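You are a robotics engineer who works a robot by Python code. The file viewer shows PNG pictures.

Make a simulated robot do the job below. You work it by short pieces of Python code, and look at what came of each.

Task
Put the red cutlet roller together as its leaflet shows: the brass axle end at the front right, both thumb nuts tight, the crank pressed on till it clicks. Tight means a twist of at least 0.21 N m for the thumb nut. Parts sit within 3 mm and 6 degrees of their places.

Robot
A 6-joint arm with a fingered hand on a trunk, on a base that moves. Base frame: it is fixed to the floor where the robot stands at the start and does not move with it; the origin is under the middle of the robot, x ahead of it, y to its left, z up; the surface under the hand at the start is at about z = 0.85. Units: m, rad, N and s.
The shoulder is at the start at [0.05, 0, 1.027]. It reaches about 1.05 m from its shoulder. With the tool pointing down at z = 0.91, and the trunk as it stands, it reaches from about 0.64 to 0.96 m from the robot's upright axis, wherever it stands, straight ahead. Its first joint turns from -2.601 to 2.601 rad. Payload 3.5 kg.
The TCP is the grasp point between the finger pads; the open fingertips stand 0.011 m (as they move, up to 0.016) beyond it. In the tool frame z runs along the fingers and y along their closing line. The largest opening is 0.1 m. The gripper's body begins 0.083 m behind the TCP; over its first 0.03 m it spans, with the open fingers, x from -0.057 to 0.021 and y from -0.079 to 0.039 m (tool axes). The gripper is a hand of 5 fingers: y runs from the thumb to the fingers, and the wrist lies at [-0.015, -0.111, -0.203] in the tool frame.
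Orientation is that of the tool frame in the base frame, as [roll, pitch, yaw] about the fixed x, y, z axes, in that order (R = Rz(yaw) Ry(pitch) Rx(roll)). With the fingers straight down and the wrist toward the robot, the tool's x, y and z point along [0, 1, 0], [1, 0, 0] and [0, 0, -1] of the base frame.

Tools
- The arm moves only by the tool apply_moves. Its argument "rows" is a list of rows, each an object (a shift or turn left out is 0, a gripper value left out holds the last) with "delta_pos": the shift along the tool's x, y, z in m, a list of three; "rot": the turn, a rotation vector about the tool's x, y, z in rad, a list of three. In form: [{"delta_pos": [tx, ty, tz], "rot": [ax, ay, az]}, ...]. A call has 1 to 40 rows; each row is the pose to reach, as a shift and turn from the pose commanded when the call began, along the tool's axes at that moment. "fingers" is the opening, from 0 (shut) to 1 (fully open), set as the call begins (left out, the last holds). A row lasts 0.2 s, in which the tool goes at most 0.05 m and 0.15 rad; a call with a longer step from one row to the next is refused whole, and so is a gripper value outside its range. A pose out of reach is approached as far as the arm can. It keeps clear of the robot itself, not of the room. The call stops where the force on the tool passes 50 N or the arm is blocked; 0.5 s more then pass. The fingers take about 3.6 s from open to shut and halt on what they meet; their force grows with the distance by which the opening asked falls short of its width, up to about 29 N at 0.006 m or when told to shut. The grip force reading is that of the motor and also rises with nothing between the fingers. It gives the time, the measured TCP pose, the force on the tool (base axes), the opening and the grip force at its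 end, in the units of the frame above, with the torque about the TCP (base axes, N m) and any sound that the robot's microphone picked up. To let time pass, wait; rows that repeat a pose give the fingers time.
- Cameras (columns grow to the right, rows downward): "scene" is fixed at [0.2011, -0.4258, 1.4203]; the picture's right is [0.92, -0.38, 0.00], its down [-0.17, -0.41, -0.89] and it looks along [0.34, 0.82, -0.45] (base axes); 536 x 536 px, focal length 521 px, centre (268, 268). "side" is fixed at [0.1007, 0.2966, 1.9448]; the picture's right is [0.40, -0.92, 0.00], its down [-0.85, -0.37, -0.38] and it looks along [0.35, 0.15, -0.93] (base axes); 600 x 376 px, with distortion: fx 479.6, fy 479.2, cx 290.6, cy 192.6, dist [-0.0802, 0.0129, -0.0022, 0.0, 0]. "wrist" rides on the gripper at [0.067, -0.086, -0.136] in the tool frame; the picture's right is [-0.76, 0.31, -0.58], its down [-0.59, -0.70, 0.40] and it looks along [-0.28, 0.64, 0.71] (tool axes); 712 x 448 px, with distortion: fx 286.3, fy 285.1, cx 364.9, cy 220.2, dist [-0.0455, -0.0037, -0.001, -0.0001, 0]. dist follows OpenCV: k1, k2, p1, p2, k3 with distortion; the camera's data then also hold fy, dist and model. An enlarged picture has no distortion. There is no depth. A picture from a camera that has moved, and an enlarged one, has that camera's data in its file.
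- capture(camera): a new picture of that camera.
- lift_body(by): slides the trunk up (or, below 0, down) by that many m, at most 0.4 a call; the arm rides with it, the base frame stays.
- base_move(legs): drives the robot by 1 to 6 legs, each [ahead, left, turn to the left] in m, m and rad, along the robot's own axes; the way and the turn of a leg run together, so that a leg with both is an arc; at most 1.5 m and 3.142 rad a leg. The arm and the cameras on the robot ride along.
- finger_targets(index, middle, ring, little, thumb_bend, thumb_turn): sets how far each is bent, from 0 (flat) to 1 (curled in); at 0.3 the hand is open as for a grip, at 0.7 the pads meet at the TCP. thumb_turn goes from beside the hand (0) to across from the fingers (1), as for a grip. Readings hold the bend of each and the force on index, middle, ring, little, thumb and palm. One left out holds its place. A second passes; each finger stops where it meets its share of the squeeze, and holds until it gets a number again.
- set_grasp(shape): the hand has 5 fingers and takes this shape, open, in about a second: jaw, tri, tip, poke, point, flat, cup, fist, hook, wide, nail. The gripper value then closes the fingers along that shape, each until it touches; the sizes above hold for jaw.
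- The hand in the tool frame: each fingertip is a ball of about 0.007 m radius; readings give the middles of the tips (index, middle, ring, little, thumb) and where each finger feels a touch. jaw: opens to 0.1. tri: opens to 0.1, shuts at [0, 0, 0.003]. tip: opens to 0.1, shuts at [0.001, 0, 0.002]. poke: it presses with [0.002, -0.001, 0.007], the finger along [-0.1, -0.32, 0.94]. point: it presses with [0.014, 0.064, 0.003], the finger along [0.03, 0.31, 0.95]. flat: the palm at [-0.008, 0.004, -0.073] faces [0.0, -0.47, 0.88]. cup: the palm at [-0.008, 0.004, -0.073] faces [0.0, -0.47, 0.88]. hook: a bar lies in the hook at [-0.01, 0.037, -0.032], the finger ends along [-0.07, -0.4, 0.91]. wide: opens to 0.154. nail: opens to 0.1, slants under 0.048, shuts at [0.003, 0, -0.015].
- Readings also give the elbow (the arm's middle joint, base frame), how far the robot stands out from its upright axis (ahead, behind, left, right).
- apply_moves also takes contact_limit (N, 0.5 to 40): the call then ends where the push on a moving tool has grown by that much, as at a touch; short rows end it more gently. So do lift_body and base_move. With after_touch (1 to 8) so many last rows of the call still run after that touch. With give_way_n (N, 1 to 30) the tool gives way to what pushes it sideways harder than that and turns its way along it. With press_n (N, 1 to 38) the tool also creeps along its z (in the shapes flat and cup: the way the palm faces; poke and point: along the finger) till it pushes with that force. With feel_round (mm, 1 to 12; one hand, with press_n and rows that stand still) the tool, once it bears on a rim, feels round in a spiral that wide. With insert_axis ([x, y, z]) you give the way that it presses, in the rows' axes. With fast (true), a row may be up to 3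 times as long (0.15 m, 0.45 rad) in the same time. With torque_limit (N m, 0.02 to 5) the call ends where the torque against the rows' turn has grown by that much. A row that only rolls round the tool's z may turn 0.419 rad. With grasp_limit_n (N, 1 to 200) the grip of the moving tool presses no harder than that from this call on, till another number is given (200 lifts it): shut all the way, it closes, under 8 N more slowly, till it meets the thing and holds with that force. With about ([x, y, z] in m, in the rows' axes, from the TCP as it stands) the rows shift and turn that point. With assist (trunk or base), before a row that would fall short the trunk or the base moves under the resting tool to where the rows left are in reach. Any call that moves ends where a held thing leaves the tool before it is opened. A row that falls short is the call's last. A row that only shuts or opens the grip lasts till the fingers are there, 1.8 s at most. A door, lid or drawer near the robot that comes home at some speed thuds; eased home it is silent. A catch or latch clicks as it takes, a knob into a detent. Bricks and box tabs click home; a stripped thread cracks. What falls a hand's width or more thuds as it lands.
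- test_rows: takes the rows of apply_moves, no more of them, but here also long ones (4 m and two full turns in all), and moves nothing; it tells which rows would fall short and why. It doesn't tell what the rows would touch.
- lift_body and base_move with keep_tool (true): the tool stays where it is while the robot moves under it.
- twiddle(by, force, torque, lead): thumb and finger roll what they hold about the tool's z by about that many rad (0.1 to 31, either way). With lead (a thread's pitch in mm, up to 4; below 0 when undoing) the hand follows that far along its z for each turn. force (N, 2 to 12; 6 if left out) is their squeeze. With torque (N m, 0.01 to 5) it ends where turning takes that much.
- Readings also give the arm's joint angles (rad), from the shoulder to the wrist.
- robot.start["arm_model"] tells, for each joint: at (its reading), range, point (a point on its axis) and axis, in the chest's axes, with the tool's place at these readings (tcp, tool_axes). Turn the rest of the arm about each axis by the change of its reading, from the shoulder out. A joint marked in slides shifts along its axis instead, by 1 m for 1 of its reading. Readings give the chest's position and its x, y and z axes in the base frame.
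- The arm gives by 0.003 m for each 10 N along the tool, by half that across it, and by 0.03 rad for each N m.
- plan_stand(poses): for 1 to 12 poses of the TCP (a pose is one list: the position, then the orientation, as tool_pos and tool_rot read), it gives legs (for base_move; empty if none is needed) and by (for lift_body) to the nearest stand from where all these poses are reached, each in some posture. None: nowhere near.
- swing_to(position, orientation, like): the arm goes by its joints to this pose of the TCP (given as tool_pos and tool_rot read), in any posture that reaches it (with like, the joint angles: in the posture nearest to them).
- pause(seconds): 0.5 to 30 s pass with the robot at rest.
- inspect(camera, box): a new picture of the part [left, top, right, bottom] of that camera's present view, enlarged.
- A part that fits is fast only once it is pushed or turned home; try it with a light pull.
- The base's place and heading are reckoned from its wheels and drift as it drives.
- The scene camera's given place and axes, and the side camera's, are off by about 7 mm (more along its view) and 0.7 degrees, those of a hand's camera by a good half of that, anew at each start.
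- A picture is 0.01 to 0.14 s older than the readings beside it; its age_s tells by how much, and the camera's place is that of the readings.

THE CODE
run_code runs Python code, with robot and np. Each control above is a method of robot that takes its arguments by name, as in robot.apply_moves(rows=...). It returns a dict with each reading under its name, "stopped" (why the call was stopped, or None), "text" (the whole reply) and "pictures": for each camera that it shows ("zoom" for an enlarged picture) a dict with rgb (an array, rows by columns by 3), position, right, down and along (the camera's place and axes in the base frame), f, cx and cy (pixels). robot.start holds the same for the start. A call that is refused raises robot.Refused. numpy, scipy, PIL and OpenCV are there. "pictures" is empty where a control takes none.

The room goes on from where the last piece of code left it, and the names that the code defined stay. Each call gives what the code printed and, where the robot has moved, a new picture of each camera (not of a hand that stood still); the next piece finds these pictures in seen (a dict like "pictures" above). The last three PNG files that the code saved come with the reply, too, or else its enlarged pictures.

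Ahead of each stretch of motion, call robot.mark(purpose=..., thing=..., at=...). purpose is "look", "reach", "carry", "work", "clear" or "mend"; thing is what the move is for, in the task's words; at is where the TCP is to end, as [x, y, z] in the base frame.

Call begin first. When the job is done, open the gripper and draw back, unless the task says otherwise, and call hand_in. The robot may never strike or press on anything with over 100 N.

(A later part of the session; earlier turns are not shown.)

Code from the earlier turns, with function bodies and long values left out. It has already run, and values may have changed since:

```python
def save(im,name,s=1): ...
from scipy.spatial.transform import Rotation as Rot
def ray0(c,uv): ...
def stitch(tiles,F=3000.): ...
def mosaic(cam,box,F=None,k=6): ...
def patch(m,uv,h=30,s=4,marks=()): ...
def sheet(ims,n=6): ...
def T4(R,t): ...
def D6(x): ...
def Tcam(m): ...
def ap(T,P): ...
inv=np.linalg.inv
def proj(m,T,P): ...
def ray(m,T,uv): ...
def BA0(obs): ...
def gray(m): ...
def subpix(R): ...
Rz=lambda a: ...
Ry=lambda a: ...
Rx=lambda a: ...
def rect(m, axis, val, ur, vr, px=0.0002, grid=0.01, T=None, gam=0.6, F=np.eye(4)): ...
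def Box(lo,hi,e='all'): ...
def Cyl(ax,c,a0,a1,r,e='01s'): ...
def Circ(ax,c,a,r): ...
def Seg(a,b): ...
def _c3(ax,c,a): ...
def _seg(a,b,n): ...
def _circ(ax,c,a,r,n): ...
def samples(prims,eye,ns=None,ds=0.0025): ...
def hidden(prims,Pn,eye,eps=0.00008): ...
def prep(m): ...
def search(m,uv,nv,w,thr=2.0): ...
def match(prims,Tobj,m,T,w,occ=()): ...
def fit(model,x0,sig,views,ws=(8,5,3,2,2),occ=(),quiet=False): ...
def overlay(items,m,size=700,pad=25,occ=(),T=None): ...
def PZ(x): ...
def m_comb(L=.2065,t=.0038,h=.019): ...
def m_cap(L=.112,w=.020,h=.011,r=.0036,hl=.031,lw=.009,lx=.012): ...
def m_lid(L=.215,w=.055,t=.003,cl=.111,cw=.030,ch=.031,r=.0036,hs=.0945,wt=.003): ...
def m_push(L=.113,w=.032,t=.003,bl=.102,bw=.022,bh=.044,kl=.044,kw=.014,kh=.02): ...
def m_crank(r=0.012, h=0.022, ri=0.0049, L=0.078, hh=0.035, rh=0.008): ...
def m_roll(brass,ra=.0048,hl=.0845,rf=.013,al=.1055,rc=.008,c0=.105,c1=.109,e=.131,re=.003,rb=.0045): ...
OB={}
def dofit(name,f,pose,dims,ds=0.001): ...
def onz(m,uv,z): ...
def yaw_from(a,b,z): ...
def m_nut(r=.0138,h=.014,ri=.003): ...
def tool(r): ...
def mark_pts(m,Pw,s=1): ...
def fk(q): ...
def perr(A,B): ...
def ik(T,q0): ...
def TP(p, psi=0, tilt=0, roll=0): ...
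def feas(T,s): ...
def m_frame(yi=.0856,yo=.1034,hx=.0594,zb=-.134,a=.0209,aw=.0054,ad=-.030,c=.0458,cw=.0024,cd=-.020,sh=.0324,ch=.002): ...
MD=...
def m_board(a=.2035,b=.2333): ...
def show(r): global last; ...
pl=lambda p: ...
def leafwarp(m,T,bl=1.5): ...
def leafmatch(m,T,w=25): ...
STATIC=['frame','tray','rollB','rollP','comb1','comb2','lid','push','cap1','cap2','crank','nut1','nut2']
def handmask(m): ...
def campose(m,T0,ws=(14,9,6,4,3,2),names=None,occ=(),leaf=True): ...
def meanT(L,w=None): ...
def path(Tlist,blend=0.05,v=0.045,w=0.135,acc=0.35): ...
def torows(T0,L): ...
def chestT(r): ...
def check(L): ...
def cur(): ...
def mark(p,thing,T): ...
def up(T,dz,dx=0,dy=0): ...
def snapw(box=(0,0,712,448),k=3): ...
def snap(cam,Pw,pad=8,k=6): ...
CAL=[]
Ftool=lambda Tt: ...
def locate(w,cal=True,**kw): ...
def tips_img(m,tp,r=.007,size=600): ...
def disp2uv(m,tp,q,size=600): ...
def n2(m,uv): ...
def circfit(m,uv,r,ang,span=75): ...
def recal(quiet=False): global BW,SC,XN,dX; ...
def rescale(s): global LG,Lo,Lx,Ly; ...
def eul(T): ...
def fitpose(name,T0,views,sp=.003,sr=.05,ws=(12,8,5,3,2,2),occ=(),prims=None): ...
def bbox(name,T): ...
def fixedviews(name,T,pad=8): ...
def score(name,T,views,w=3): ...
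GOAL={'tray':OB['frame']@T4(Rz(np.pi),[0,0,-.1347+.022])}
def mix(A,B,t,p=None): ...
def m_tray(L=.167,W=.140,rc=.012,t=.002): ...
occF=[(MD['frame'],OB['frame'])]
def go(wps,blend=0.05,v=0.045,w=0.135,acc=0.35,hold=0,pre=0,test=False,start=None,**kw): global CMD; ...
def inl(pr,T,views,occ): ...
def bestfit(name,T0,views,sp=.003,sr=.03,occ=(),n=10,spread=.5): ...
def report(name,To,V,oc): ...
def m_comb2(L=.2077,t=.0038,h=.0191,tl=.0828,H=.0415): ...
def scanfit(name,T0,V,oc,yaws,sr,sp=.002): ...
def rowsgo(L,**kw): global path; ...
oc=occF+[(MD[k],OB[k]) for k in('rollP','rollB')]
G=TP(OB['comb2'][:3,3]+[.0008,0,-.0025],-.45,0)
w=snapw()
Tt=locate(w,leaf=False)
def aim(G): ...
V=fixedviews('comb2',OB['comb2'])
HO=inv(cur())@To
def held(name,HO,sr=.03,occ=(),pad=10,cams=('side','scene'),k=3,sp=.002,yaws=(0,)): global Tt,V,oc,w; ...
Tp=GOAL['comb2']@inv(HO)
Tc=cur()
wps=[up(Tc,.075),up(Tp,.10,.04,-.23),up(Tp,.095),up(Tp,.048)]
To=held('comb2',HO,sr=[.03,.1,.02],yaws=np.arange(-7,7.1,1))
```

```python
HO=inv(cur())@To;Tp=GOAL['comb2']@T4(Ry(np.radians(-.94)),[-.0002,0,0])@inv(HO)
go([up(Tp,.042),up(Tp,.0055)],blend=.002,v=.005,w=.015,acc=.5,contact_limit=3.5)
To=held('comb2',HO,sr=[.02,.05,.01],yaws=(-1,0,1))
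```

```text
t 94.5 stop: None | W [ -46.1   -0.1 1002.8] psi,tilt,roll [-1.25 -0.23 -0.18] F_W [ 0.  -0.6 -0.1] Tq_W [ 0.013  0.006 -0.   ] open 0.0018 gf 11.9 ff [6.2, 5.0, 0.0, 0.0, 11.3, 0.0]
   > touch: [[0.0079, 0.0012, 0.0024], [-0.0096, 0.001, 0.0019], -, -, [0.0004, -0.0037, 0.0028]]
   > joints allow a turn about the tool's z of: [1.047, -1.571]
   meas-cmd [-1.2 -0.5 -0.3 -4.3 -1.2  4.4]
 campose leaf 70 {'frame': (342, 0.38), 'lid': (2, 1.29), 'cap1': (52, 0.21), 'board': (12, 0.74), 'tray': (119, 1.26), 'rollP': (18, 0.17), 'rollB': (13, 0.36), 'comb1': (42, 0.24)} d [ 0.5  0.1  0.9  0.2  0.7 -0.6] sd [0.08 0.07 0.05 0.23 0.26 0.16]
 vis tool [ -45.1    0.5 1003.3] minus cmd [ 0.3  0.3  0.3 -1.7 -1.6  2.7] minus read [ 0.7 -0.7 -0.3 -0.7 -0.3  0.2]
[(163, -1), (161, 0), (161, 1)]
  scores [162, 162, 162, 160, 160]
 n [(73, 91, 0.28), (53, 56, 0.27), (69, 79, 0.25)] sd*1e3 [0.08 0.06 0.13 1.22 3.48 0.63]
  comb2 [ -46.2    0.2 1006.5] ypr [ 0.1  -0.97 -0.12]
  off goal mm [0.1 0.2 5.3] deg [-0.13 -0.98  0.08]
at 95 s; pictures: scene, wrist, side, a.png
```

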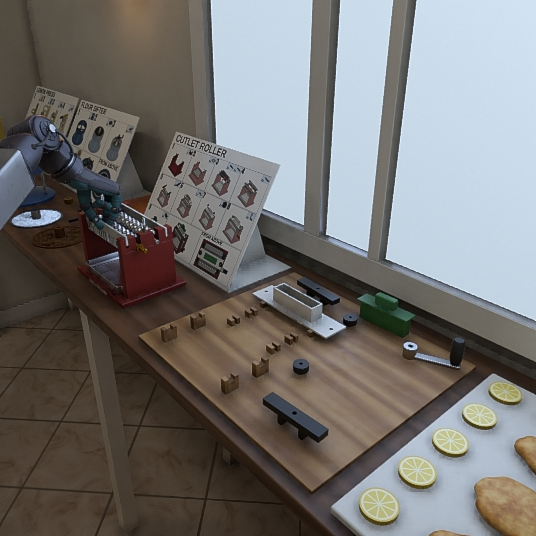

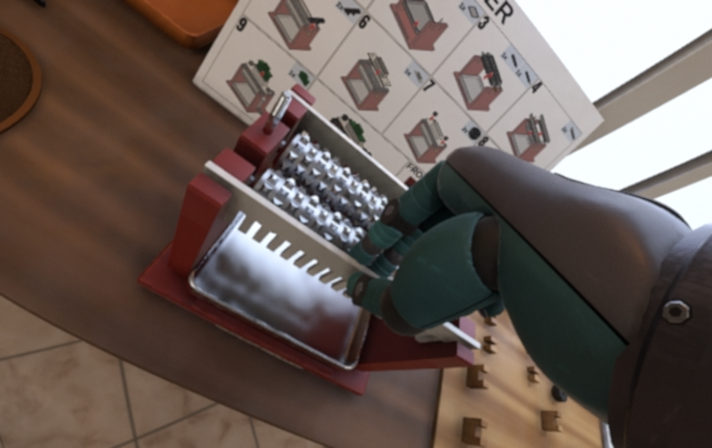

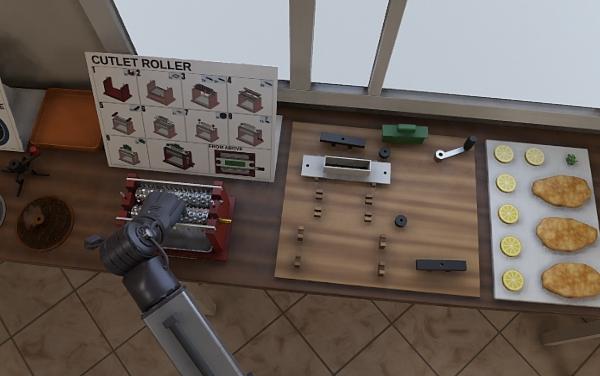

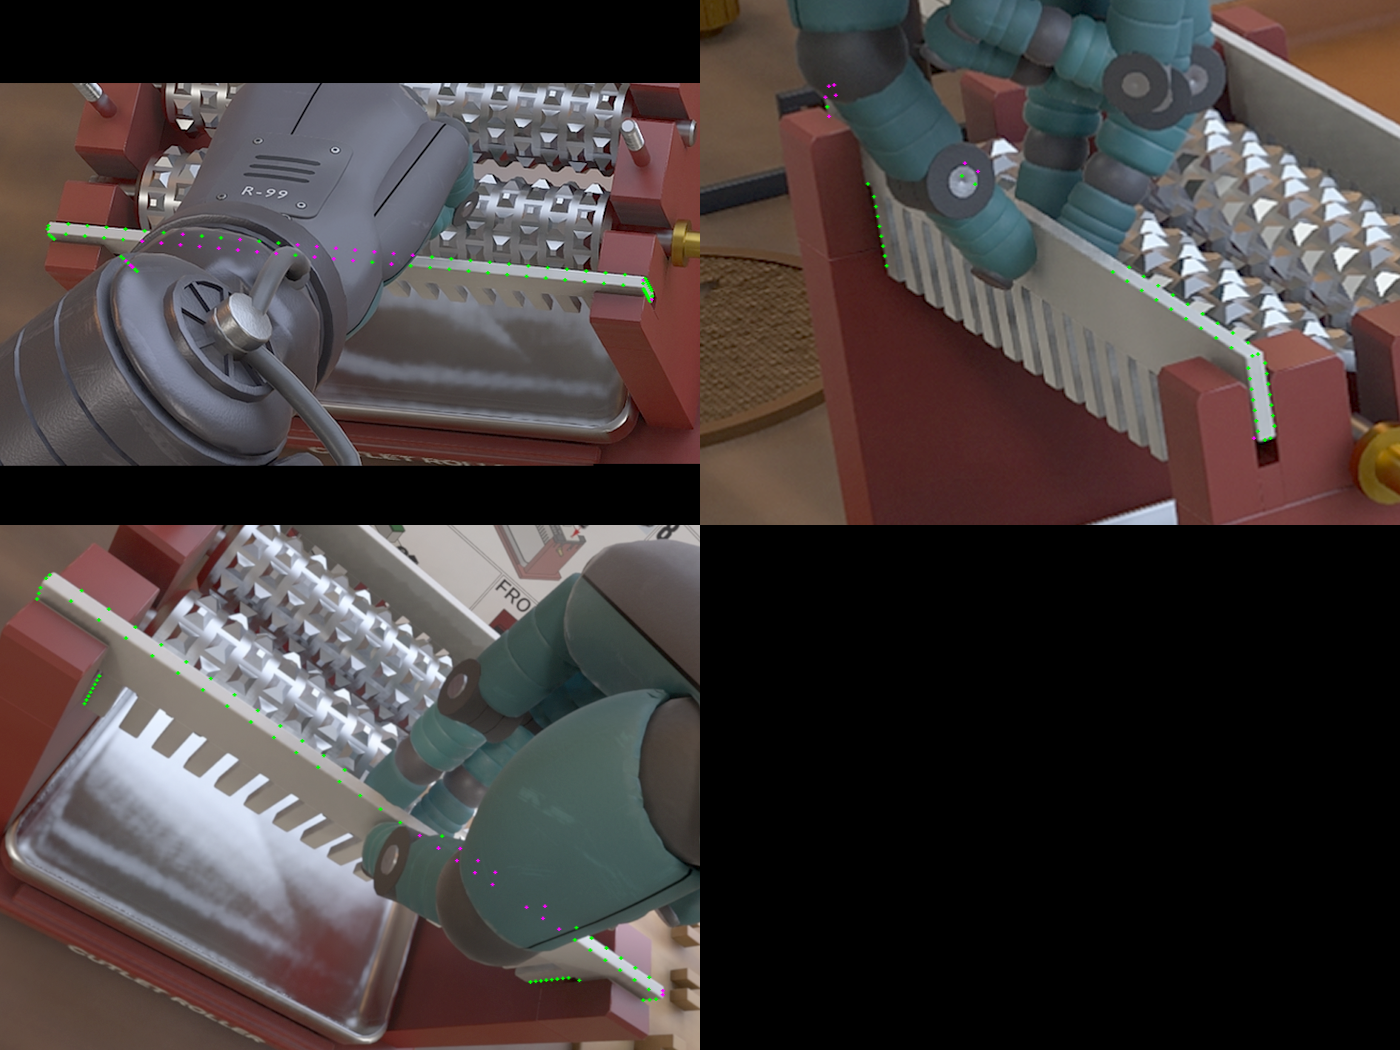

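```python
Tc=cur();mark('clear','second comb',up(Tc,.06))
go([],hold=1,fingers=.12)
oc=occF+[(MD[k],OB[k]) for k in('rollP','rollB')]
V=fixedviews('comb2',GOAL['comb2']);To=bestfit('comb2',GOAL['comb2'],V,sp=[.001,.001,.003],sr=[.02,.03,.005],occ=oc,n=6);report('comb2',To,V,oc)
assert abs(To[2,3]-GOAL['comb2'][2,3])<.001
OB['comb2']=To;STATIC.append('comb2')
G=TP(OB['cap1'][:3,3]+[.0008,0,-.003],eul(OB['cap1'])[0],0)
mark('reach','bearing cap',G)
wps=[up(Tc,.075),mix(Tc,G,.7,[-.03,-.42,1.07]),up(G,.11),up(G,.024)]
go(wps,blend=[.03,.1,.04],test=True)
go(wps,blend=[.03,.1,.04],fingers=.36)
w=snapw();Tt=locate(w,leaf=False)
```

```text
t 96.2 stop: None | W [ -46.1   -0.1 1002.9] psi,tilt,roll [-1.26 -0.23 -0.17] F_W [0.5 0.6 0.7] Tq_W [-0.069 -0.02   0.03 ] open 0.0114 gf 0.0 ff [0.3, 0.1, 0.0, 0.0, 0.0, 0.0]
   > mean force: [-0.02, -0.06, -0.15]
   > joints allow a turn about the tool's z of: [1.047, -1.571]
   meas-cmd [-0.6 -0.3 -0.1 -3.4 -0.9  3.5]
  scores [105, 105, 105, 104, 104, 104]
 n [(68, 86, 0.13), (55, 56, 0.11)] sd*1e3 [0.11 0.12 0.23 2.36 6.34 0.83]
  comb2 [ -46.2    0.1 1001.3] ypr [0.14 0.47 0.1 ]
  off goal mm [0.1 0.2 0.2] deg [0.09 0.45 0.12]
 rows 20 q end [ 0.0919  1.7455  0.      0.0209  0.3009 -1.1697 -0.5058] margin [1.5097 0.358  0.0209 2.4198 0.544  2.2595]
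every row is in reach

t 100.7 stop: None | W [ -50.5 -599.9  911.4] psi,tilt,roll [ 3.44 -0.23 -0.06] F_W [ 0.4 -0.3  1.4] Tq_W [ 0.006  0.019 -0.03 ] open 0.0348 gf 0.0 ff [0.0, 0.0, 0.0, 0.0, 0.1, 0.0]
   > joints allow a turn about the tool's z of: [2.269, -0.698]
   meas-cmd [-2.3  1.4 -0.4 -0.8 -4.1 -6.4]
 campose leaf 0 {'lid': (158, 0.2), 'push': (159, 0.48), 'cap1': (107, 0.29), 'cap2': (25, 0.24), 'crank': (135, 0.3), 'nut1': (74, 0.51), 'nut2': (66, 0.29), 'board': (32, 0.32)} d [ 0.2  0.2  1.   0.1 -0.8 -0.5] sd [0.11 0.11 0.11 0.39 0.35 0.25]
 vis tool [ -50.  -601.2  912.6] minus cmd [-0.8 -0.6  0.9  0.4 -0.1 -4. ] minus read [ 0.4 -0.4 -0.7  0.2  0.5  0.6]
at 101 s; pictures: scene, wrist, side, a.png
```

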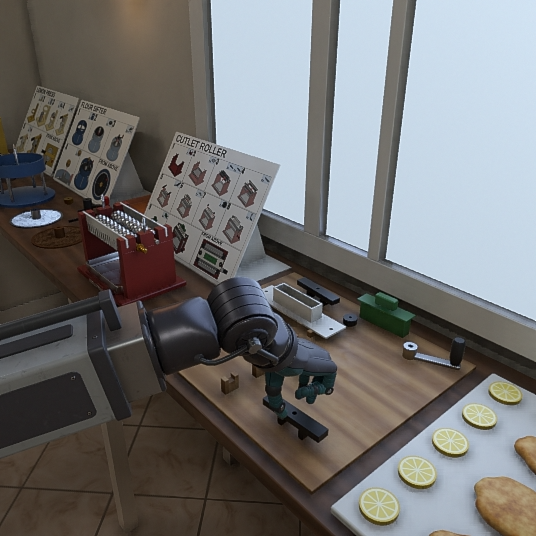

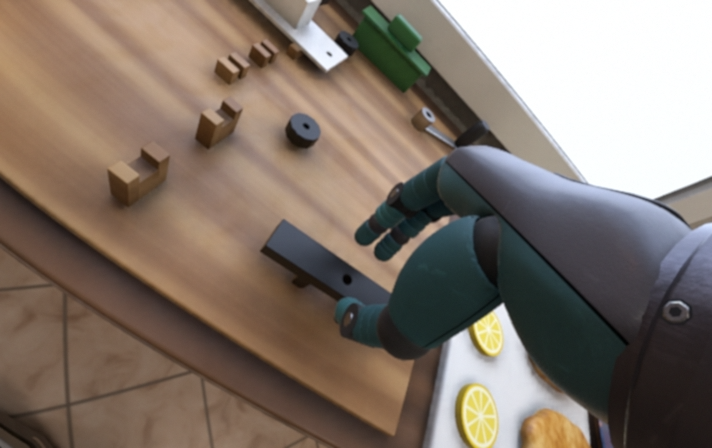

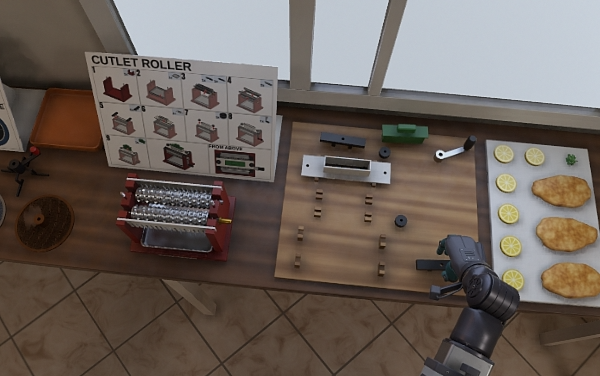

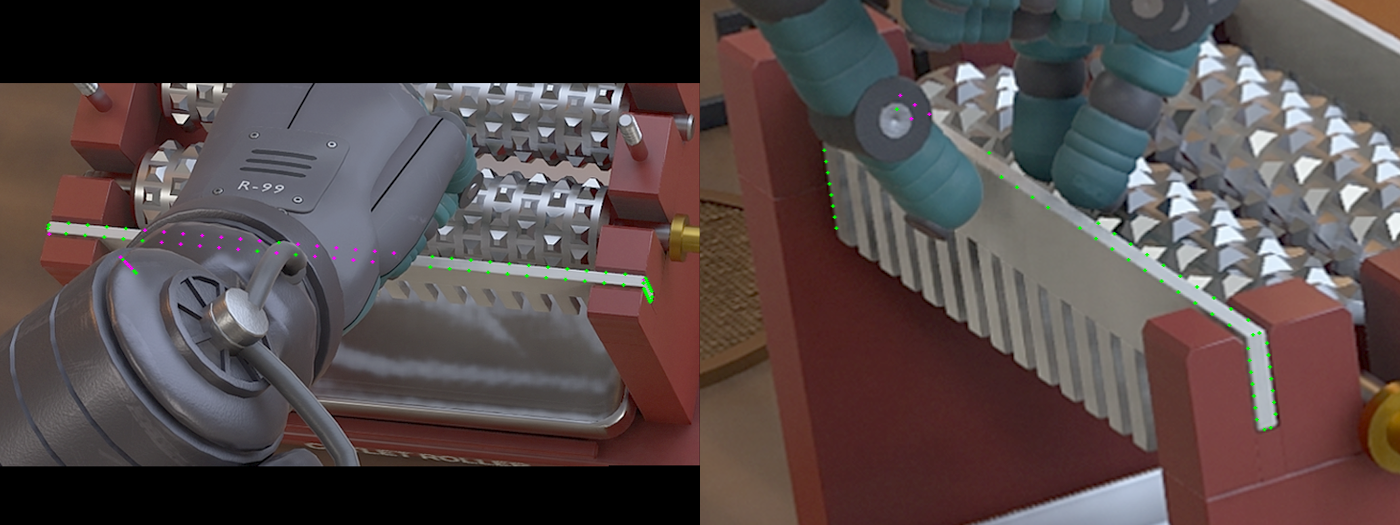

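```python
go([aim(G)],v=.02,contact_limit=4)
go([],hold=1,fingers=0.18,grasp_limit_n=12)
print(last['fingertips'])
STATIC.remove('cap1')
GOAL['cap1']=OB['frame']@T4(Rz(np.pi/2),[0,.095,.0119]);GOAL['cap2']=OB['frame']@T4(Rz(np.pi/2),[0,-.095,.0119])
To=held('cap1',inv(cur())@OB['cap1'],sr=[.02,.05,.02],yaws=(-4,-2,0,2,4));HO=inv(Tt)@To;print(HO[:3,3])
```

```text
t 102.3 stop: None | W [ -45.6 -601.5  886.3] psi,tilt,roll [ 3.91 -0.   -0.01] F_W [ 0.4  0.2 -1.3] Tq_W [ 0.016 -0.016 -0.   ] open 0.0348 gf 0.1 ff [0.0, 0.0, 0.0, 0.0, 0.0, 0.1]
   > joints allow a turn about the tool's z of: [2.269, -0.698]
   meas-cmd [ 1.7 -0.8 -0.5  0.1 -0.1 -0.2]
t 103.6 stop: None | W [ -45.6 -601.5  886.1] psi,tilt,roll [ 3.91  0.07 -0.01] F_W [-0.1  0.3  0.4] Tq_W [ 0.016 -0.016 -0.01 ] open 0.0218 gf 11.8 ff [4.2, 5.6, 0.1, 0.0, 9.7, 0.1]
   > mean force: [-0.05, 0.38, -0.09]
   > touch: [[0.009, 0.0123, 0.0026], [-0.0084, 0.0108, 0.003], -, -, [0.0, -0.0111, 0.0021]]
   > joints allow a turn about the tool's z of: [2.269, -0.698]
   meas-cmd [ 0.9 -0.4 -0.5  0.   1.1 -0.2]
[[0.0075, 0.0175, 0.0028], [-0.0103, 0.0152, 0.0027], [-0.0238, -0.0183, -0.0457], [-0.0328, -0.017, -0.0549], [0.0005, -0.0153, 0.0022]]
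 campose leaf 0 {'lid': (101, 0.3), 'push': (142, 0.31), 'crank': (142, 0.67), 'nut1': (71, 0.69), 'nut2': (64, 0.38), 'board': (25, 1.04)} d [-1.7  0.2  2.3  1.9  1.1  1.1] sd [0.2  0.17 0.15 0.6  0.57 0.5 ]
 vis tool [ -46.  -601.4  885.5] minus cmd [ 0.1 -0.1 -0.7  0.1 -2.7 -2.7] minus read [ 1.   0.6 -2.3  0.7 -2.2 -0.1]
[(177, 0), (174, -2), (103, -4), (74, 2)]
  scores [175, 158, 158, 158, 157]
 n [(92, 123, 0.19), (103, 113, 0.28), (46, 99, 1.38)] sd*1e3 [0.06 0.04 0.09 2.12 4.52 1.46]
  cap1 [ -46.9 -600.8  891.6] ypr [ 1.68  1.56 -0.58]
  off goal mm [ -46.7 -695.8 -121.7] deg [ -1.7    0.74 -88.32]
[ 0.0006 -0.0009 -0.0062]
at 104 s; pictures: scene, wrist, side, a.png
```

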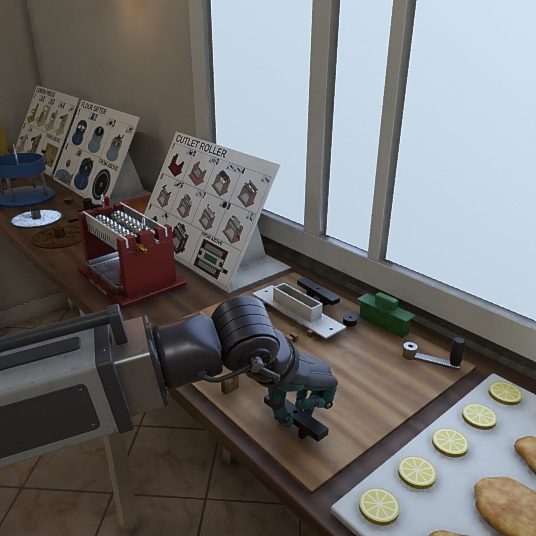

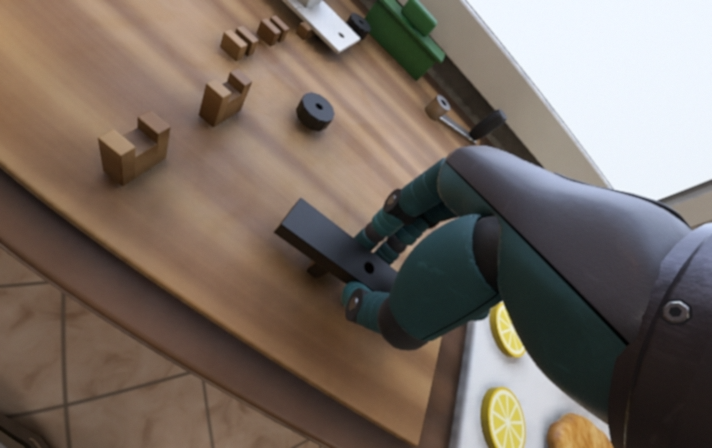

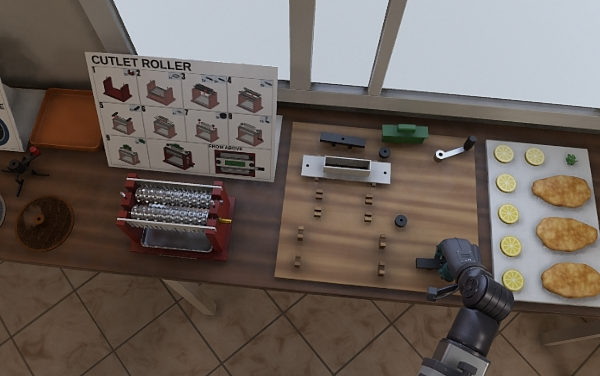

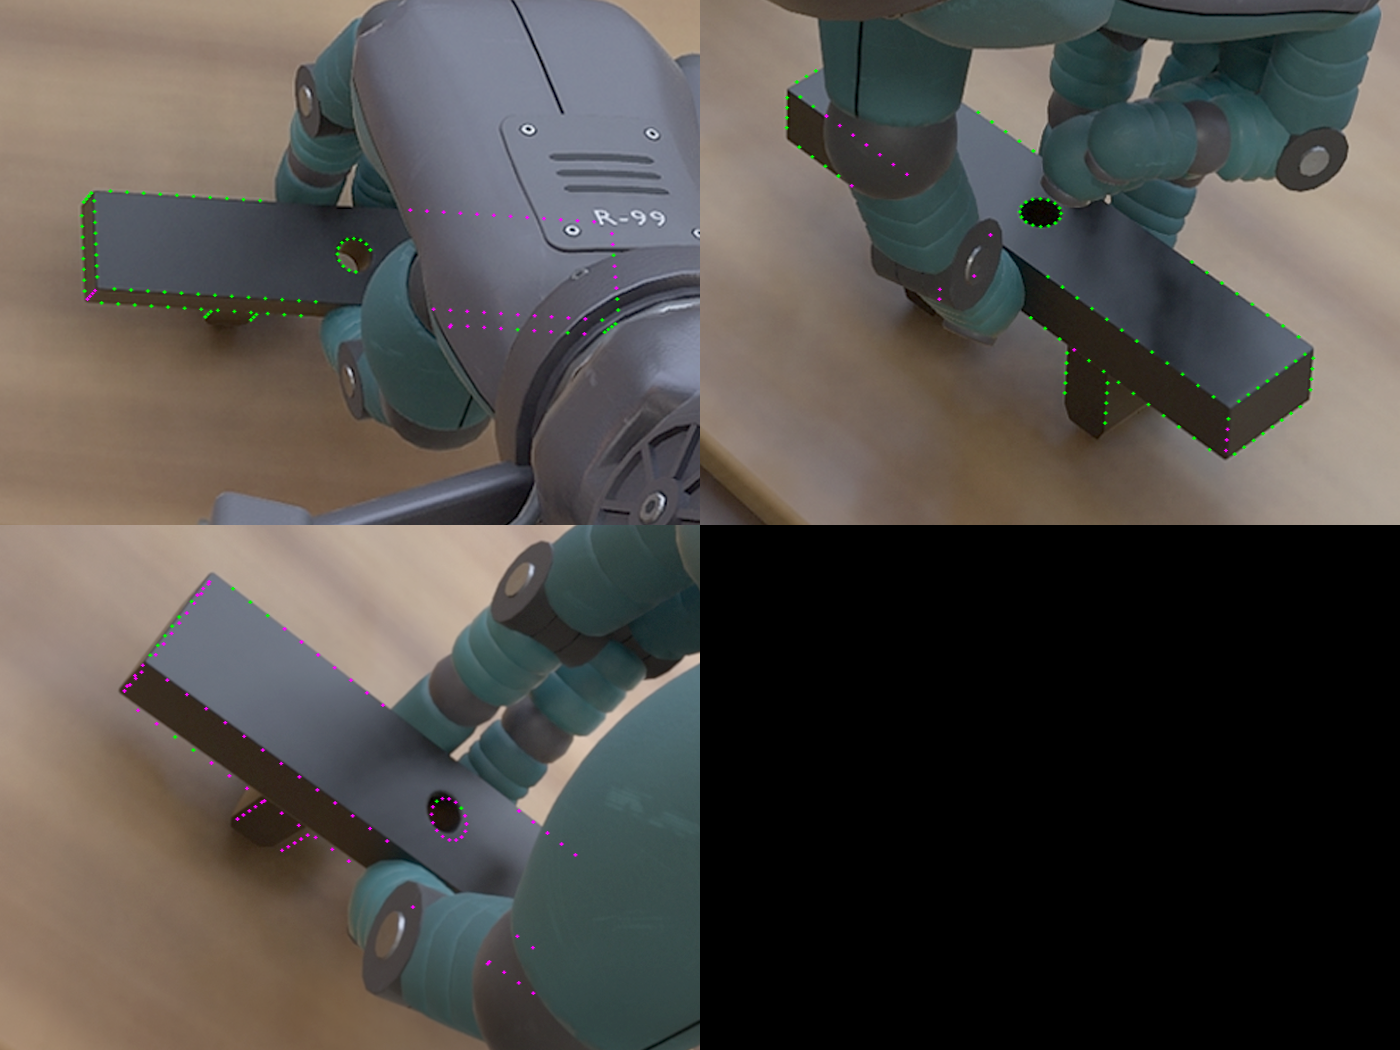

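```python
CAL.pop();recal(True)
HO=inv(cur())@To;Tp=GOAL['cap1']@inv(HO);Tc=cur()
mark('carry','bearing cap',Tp)
wps=[up(Tc,.06),mix(Tc,Tp,.45,[-.02,-.30,1.10]),mix(Tc,Tp,.98,Tp[:3,3]+[0,0,.085]),up(Tp,.040)]
go(wps,blend=[.04,.1,.025],acc=.25,test=True)
go(wps,blend=[.04,.1,.025],acc=.25)
To=held('cap1',HO,sr=[.03,.06,.02],yaws=(-6,-4,-2,0,2,4))
```

```text
rows 22 q end [-0.8879  1.854   0.      0.3073  0.5702 -1.4888 -0.9711] margin [1.6773 0.3695 0.0182 2.2921 0.4925 2.0308]
every row is in reach

t 108.4 stop: None | W [  -1.    96.4 1049.1] psi,tilt,roll [92.19 -1.86  0.78] F_W [ 0.8  0.6 -0.2] Tq_W [0.016 0.016 0.02 ] open 0.0217 gf 12.1 ff [4.1, 5.4, 0.0, 0.1, 9.8, 0.0]
   > touch: [[0.0095, 0.0117, 0.0036], [-0.0085, 0.0104, 0.0024], -, -, [0.0002, -0.0115, 0.0024]]
   > joints allow a turn about the tool's z of: [2.269, 0.0]
   meas-cmd [-1.2  0.4  1.   4.8  4.7 -0.8]
 campose leaf 25 {'frame': (193, 0.47), 'tray': (64, 0.57), 'rollP': (23, 0.2), 'rollB': (25, 0.67), 'comb1': (24, 0.18), 'comb2': (54, 0.36)} d [ 1.1  0.5 -0.3  2.1 -1.7  2.6] sd [0.11 0.15 0.11 0.63 0.49 0.41]
 vis tool [  -0.8   95.9 1050.7] minus cmd [-0.6 -0.2  2.1  2.9  5.3  0.8] minus read [0.4 0.1 0.5 0.8 3.  0.2]
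[(211, 4), (210, 0), (209, 2), (208, -4)]
  scores [211, 211, 210, 210, 209]
 n [(101, 113, 0.47), (125, 136, 0.5), (93, 102, 0.55)] sd*1e3 [0.07 0.04 0.07 1.56 4.28 1.7 ]
  cap1 [  -2.1   96.7 1055. ] ypr [90.33 -0.29  0.15]
  off goal mm [-1.9  1.8 41.7] deg [0.29 0.13 0.31]
at 108 s; pictures: scene, wrist, side, a.png
```

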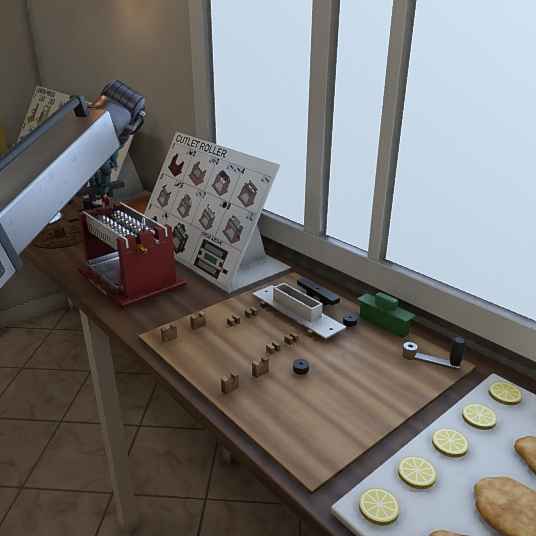

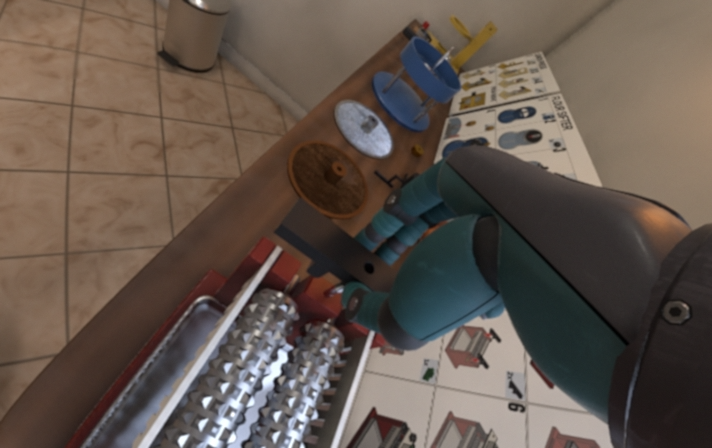

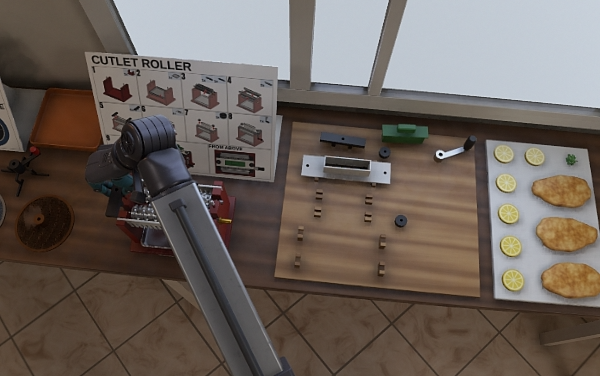

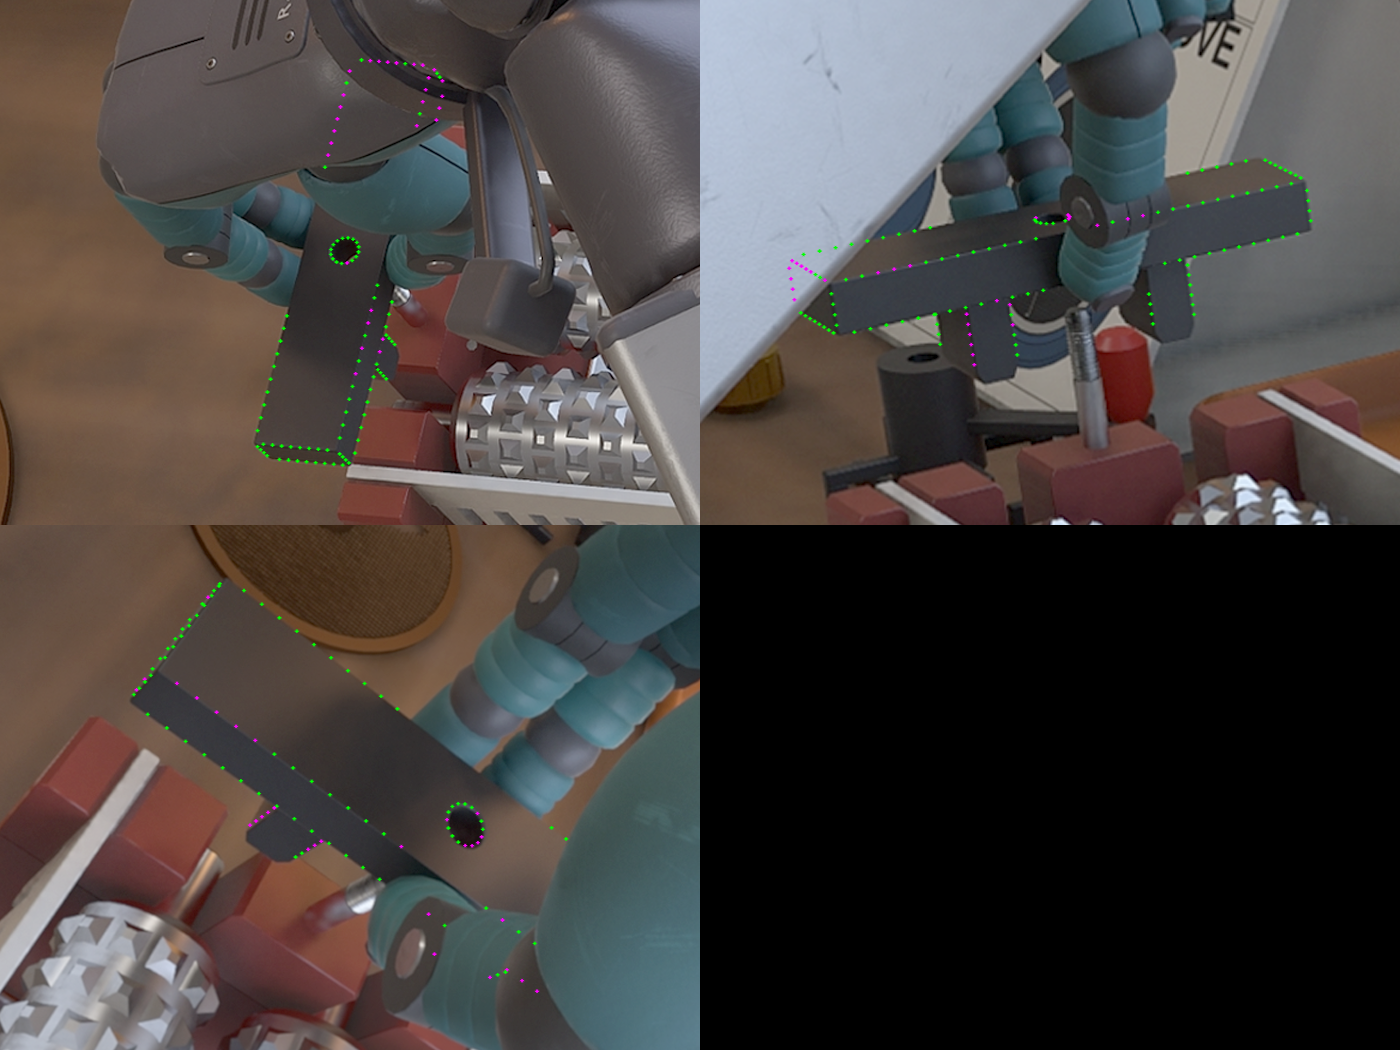

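```python
def shift_to(name,To,h,pt=[0,0,0]):
    d=ap(GOAL[name],pt)-ap(To,pt)+[0,0,h];return T4(cur()[:3,:3],cur()[:3,3]+d)
HO=inv(Tt)@To
go([shift_to('cap1',To,.035,[0,0,-.012])],v=.004,acc=.6,contact_limit=3)
To=held('cap1',HO,sr=[.01,.02,.01],sp=.001)
print(ap(OB['frame'],[0,.095,.0325]),ap(To,[0,0,-.0119]))
```

```text
t 109.5 stop: None | W [   1.    94.3 1042.9] psi,tilt,roll [92.19 -1.86  0.8 ] F_W [-0.4 -0.5 -0.5] Tq_W [ 0.004 -0.054  0.02 ] open 0.0217 gf 12.0 ff [4.2, 5.5, 0.0, 0.0, 9.8, 0.0]
   > touch: [[0.0089, 0.0124, 0.0025], [-0.0078, 0.0115, 0.0025], -, -, [0.0, -0.0108, 0.003]]
   > joints allow a turn about the tool's z of: [2.269, 0.0]
   meas-cmd [-0.6 -0.   1.   3.8  3.8 -0.6]
 campose leaf 23 {'frame': (172, 0.42), 'tray': (62, 1.65), 'rollP': (22, 0.31), 'rollB': (24, 0.56), 'comb1': (26, 0.19), 'comb2': (54, 0.44)} d [-0.5  0.6  0.2 -0.4 -0.9 -0.2] sd [0.11 0.16 0.11 0.69 0.5  0.42]
 vis tool [   1.    94.3 1043.7] minus cmd [-0.3  0.   1.3  0.8  1.9  0.2] minus read [-0.  -0.5 -0.7 -0.7  0.5  0.2]
[(215, 0)]
  scores [216, 215, 215, 215, 215]
 n [(97, 113, 0.21), (126, 135, 0.53), (90, 97, 0.6)] sd*1e3 [0.08 0.05 0.08 1.62 4.06 1.82]
  cap1 [  -0.3   94.5 1048.5] ypr [90.39 -0.64  0.16]
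  off goal mm [ 0.  -0.4 35.1] deg [0.63 0.15 0.38]
[-0.0003  0.095   1.0339] [-0.0003  0.0947  1.0366]
at 110 s; pictures: scene, wrist, side, a.png
```

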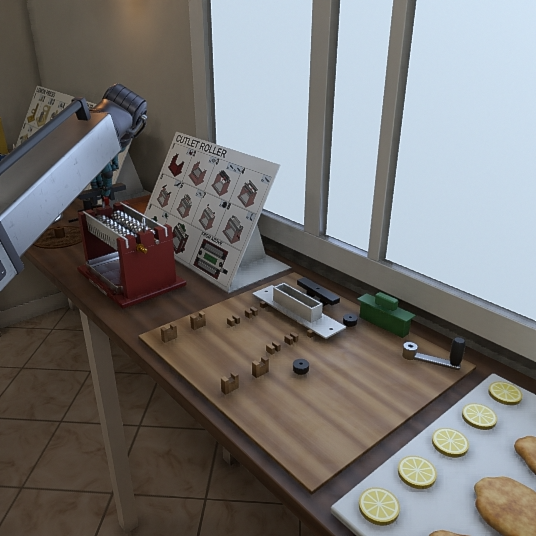

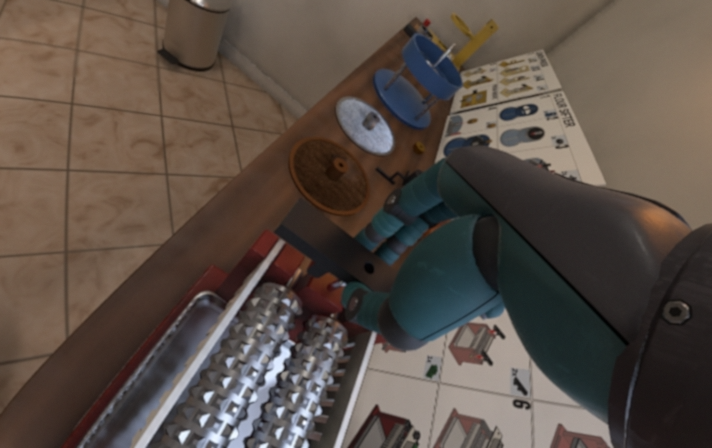

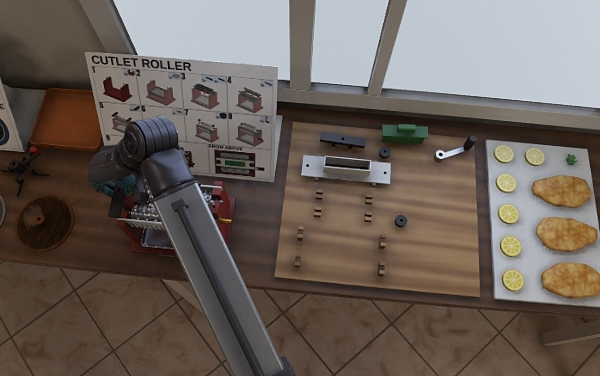

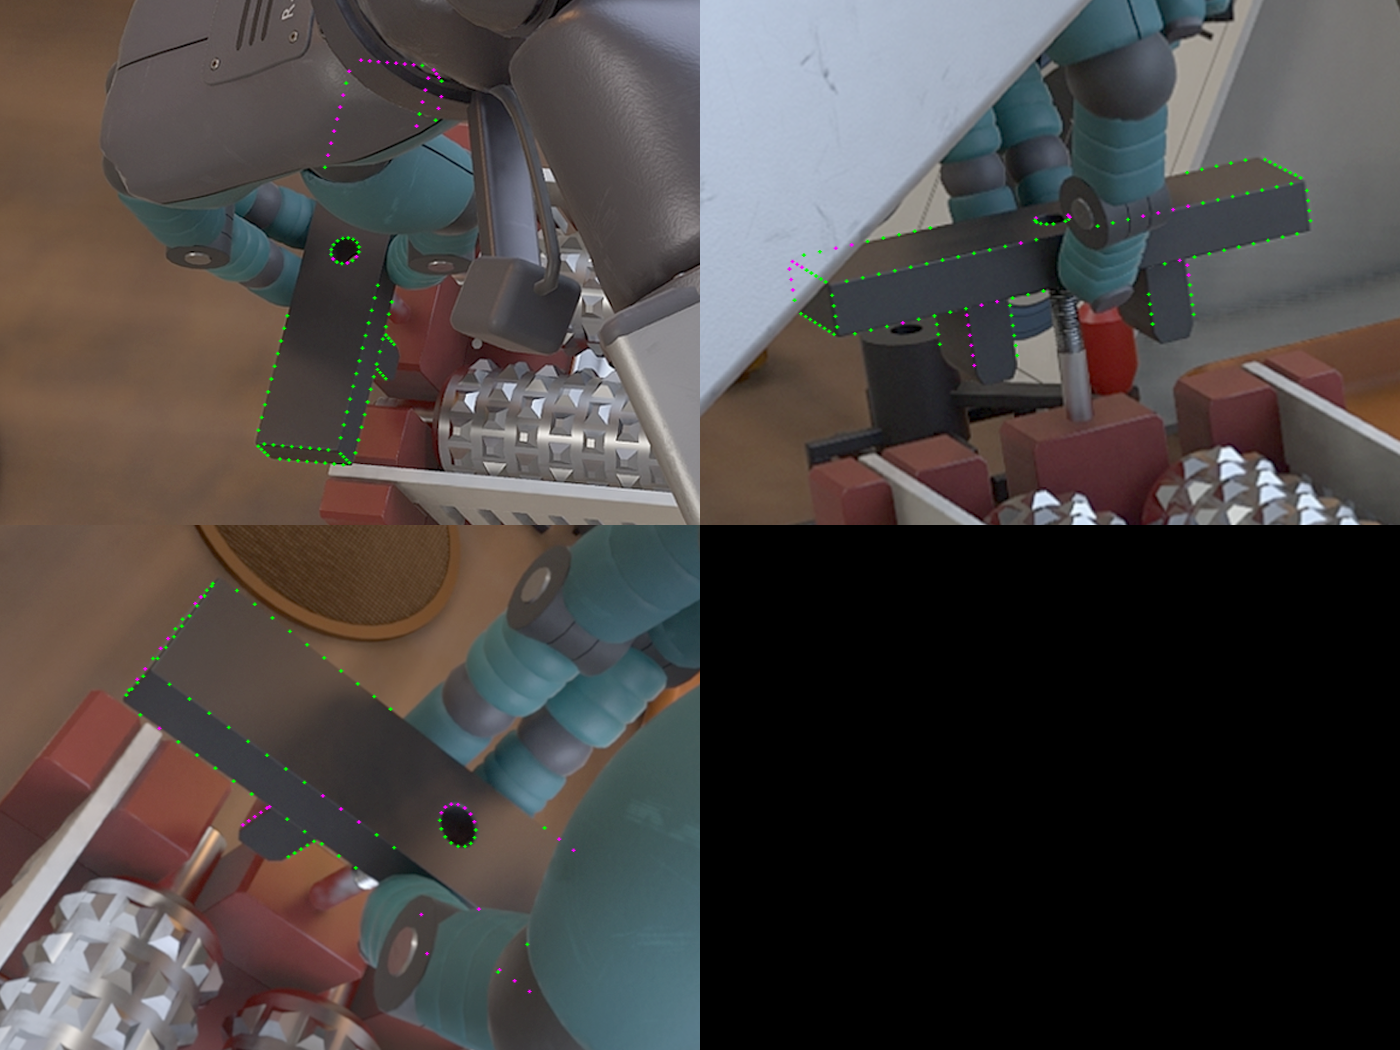

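```python
HO=inv(Tt)@To
go([shift_to('cap1',To,-.0015,[0,0,-.012])],v=.005,acc=.5,contact_limit=5)
To=held('cap1',HO,sr=[.02,.03,.02],sp=.0015)
```

```text
t 112.2 stop: stopped in row 9: the force on the tool changed by as much as was asked; the commanded pose now lies on the row's line, as far along as the tool got | W [   1.    94.5 1008.5] psi,tilt,roll [92.18 -1.86  0.79] F_W [1.1 0.6 0.6] Tq_W [ 0.013  0.006 -0.01 ] open 0.0204 gf 12.7 ff [4.6, 5.6, 0.0, 0.1, 10.0, 0.0]
   > touch: [[0.0086, 0.0102, 0.0023], [-0.0091, 0.0108, 0.0029], -, -, [-0.0005, -0.0112, 0.0017]]
   > joints allow a turn about the tool's z of: [2.443, -0.175]
   > stopped in row 9: the force on the tool changed by as much as was asked; the commanded pose now lies on the row's line, as far along as the tool got
   meas-cmd [-0.4  0.   0.1  3.1  3.  -0.5]
 campose leaf 15 {'frame': (117, 0.35), 'tray': (54, 0.86), 'rollP': (2, 0.99), 'rollB': (11, 0.78), 'comb1': (17, 0.72), 'comb2': (41, 0.46)} d [-0.3 -0.1  0.3 -1.2  1.   1.1] sd [0.13 0.15 0.12 0.73 0.67 0.46]
 vis tool [   1.3   94.9 1008.7] minus cmd [ 0.1  0.3  0.3  0.2  0.8 -0.5] minus read [-0.1 -0.  -0.3  0.2 -0.2 -1.8]
[(208, 0)]
  scores [208, 208, 207, 207, 207]
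 n [(91, 110, 0.34), (119, 125, 0.55), (87, 90, 0.47)] sd*1e3 [0.08 0.04 0.08 1.69 4.39 1.78]
  cap1 [   0.1   94.7 1013.9] ypr [90.18 -0.54  0.13]
  off goal mm [ 0.4 -0.3  0.5] deg [0.53 0.12 0.16]
at 112 s; pictures: scene, wrist, side, a.png
```

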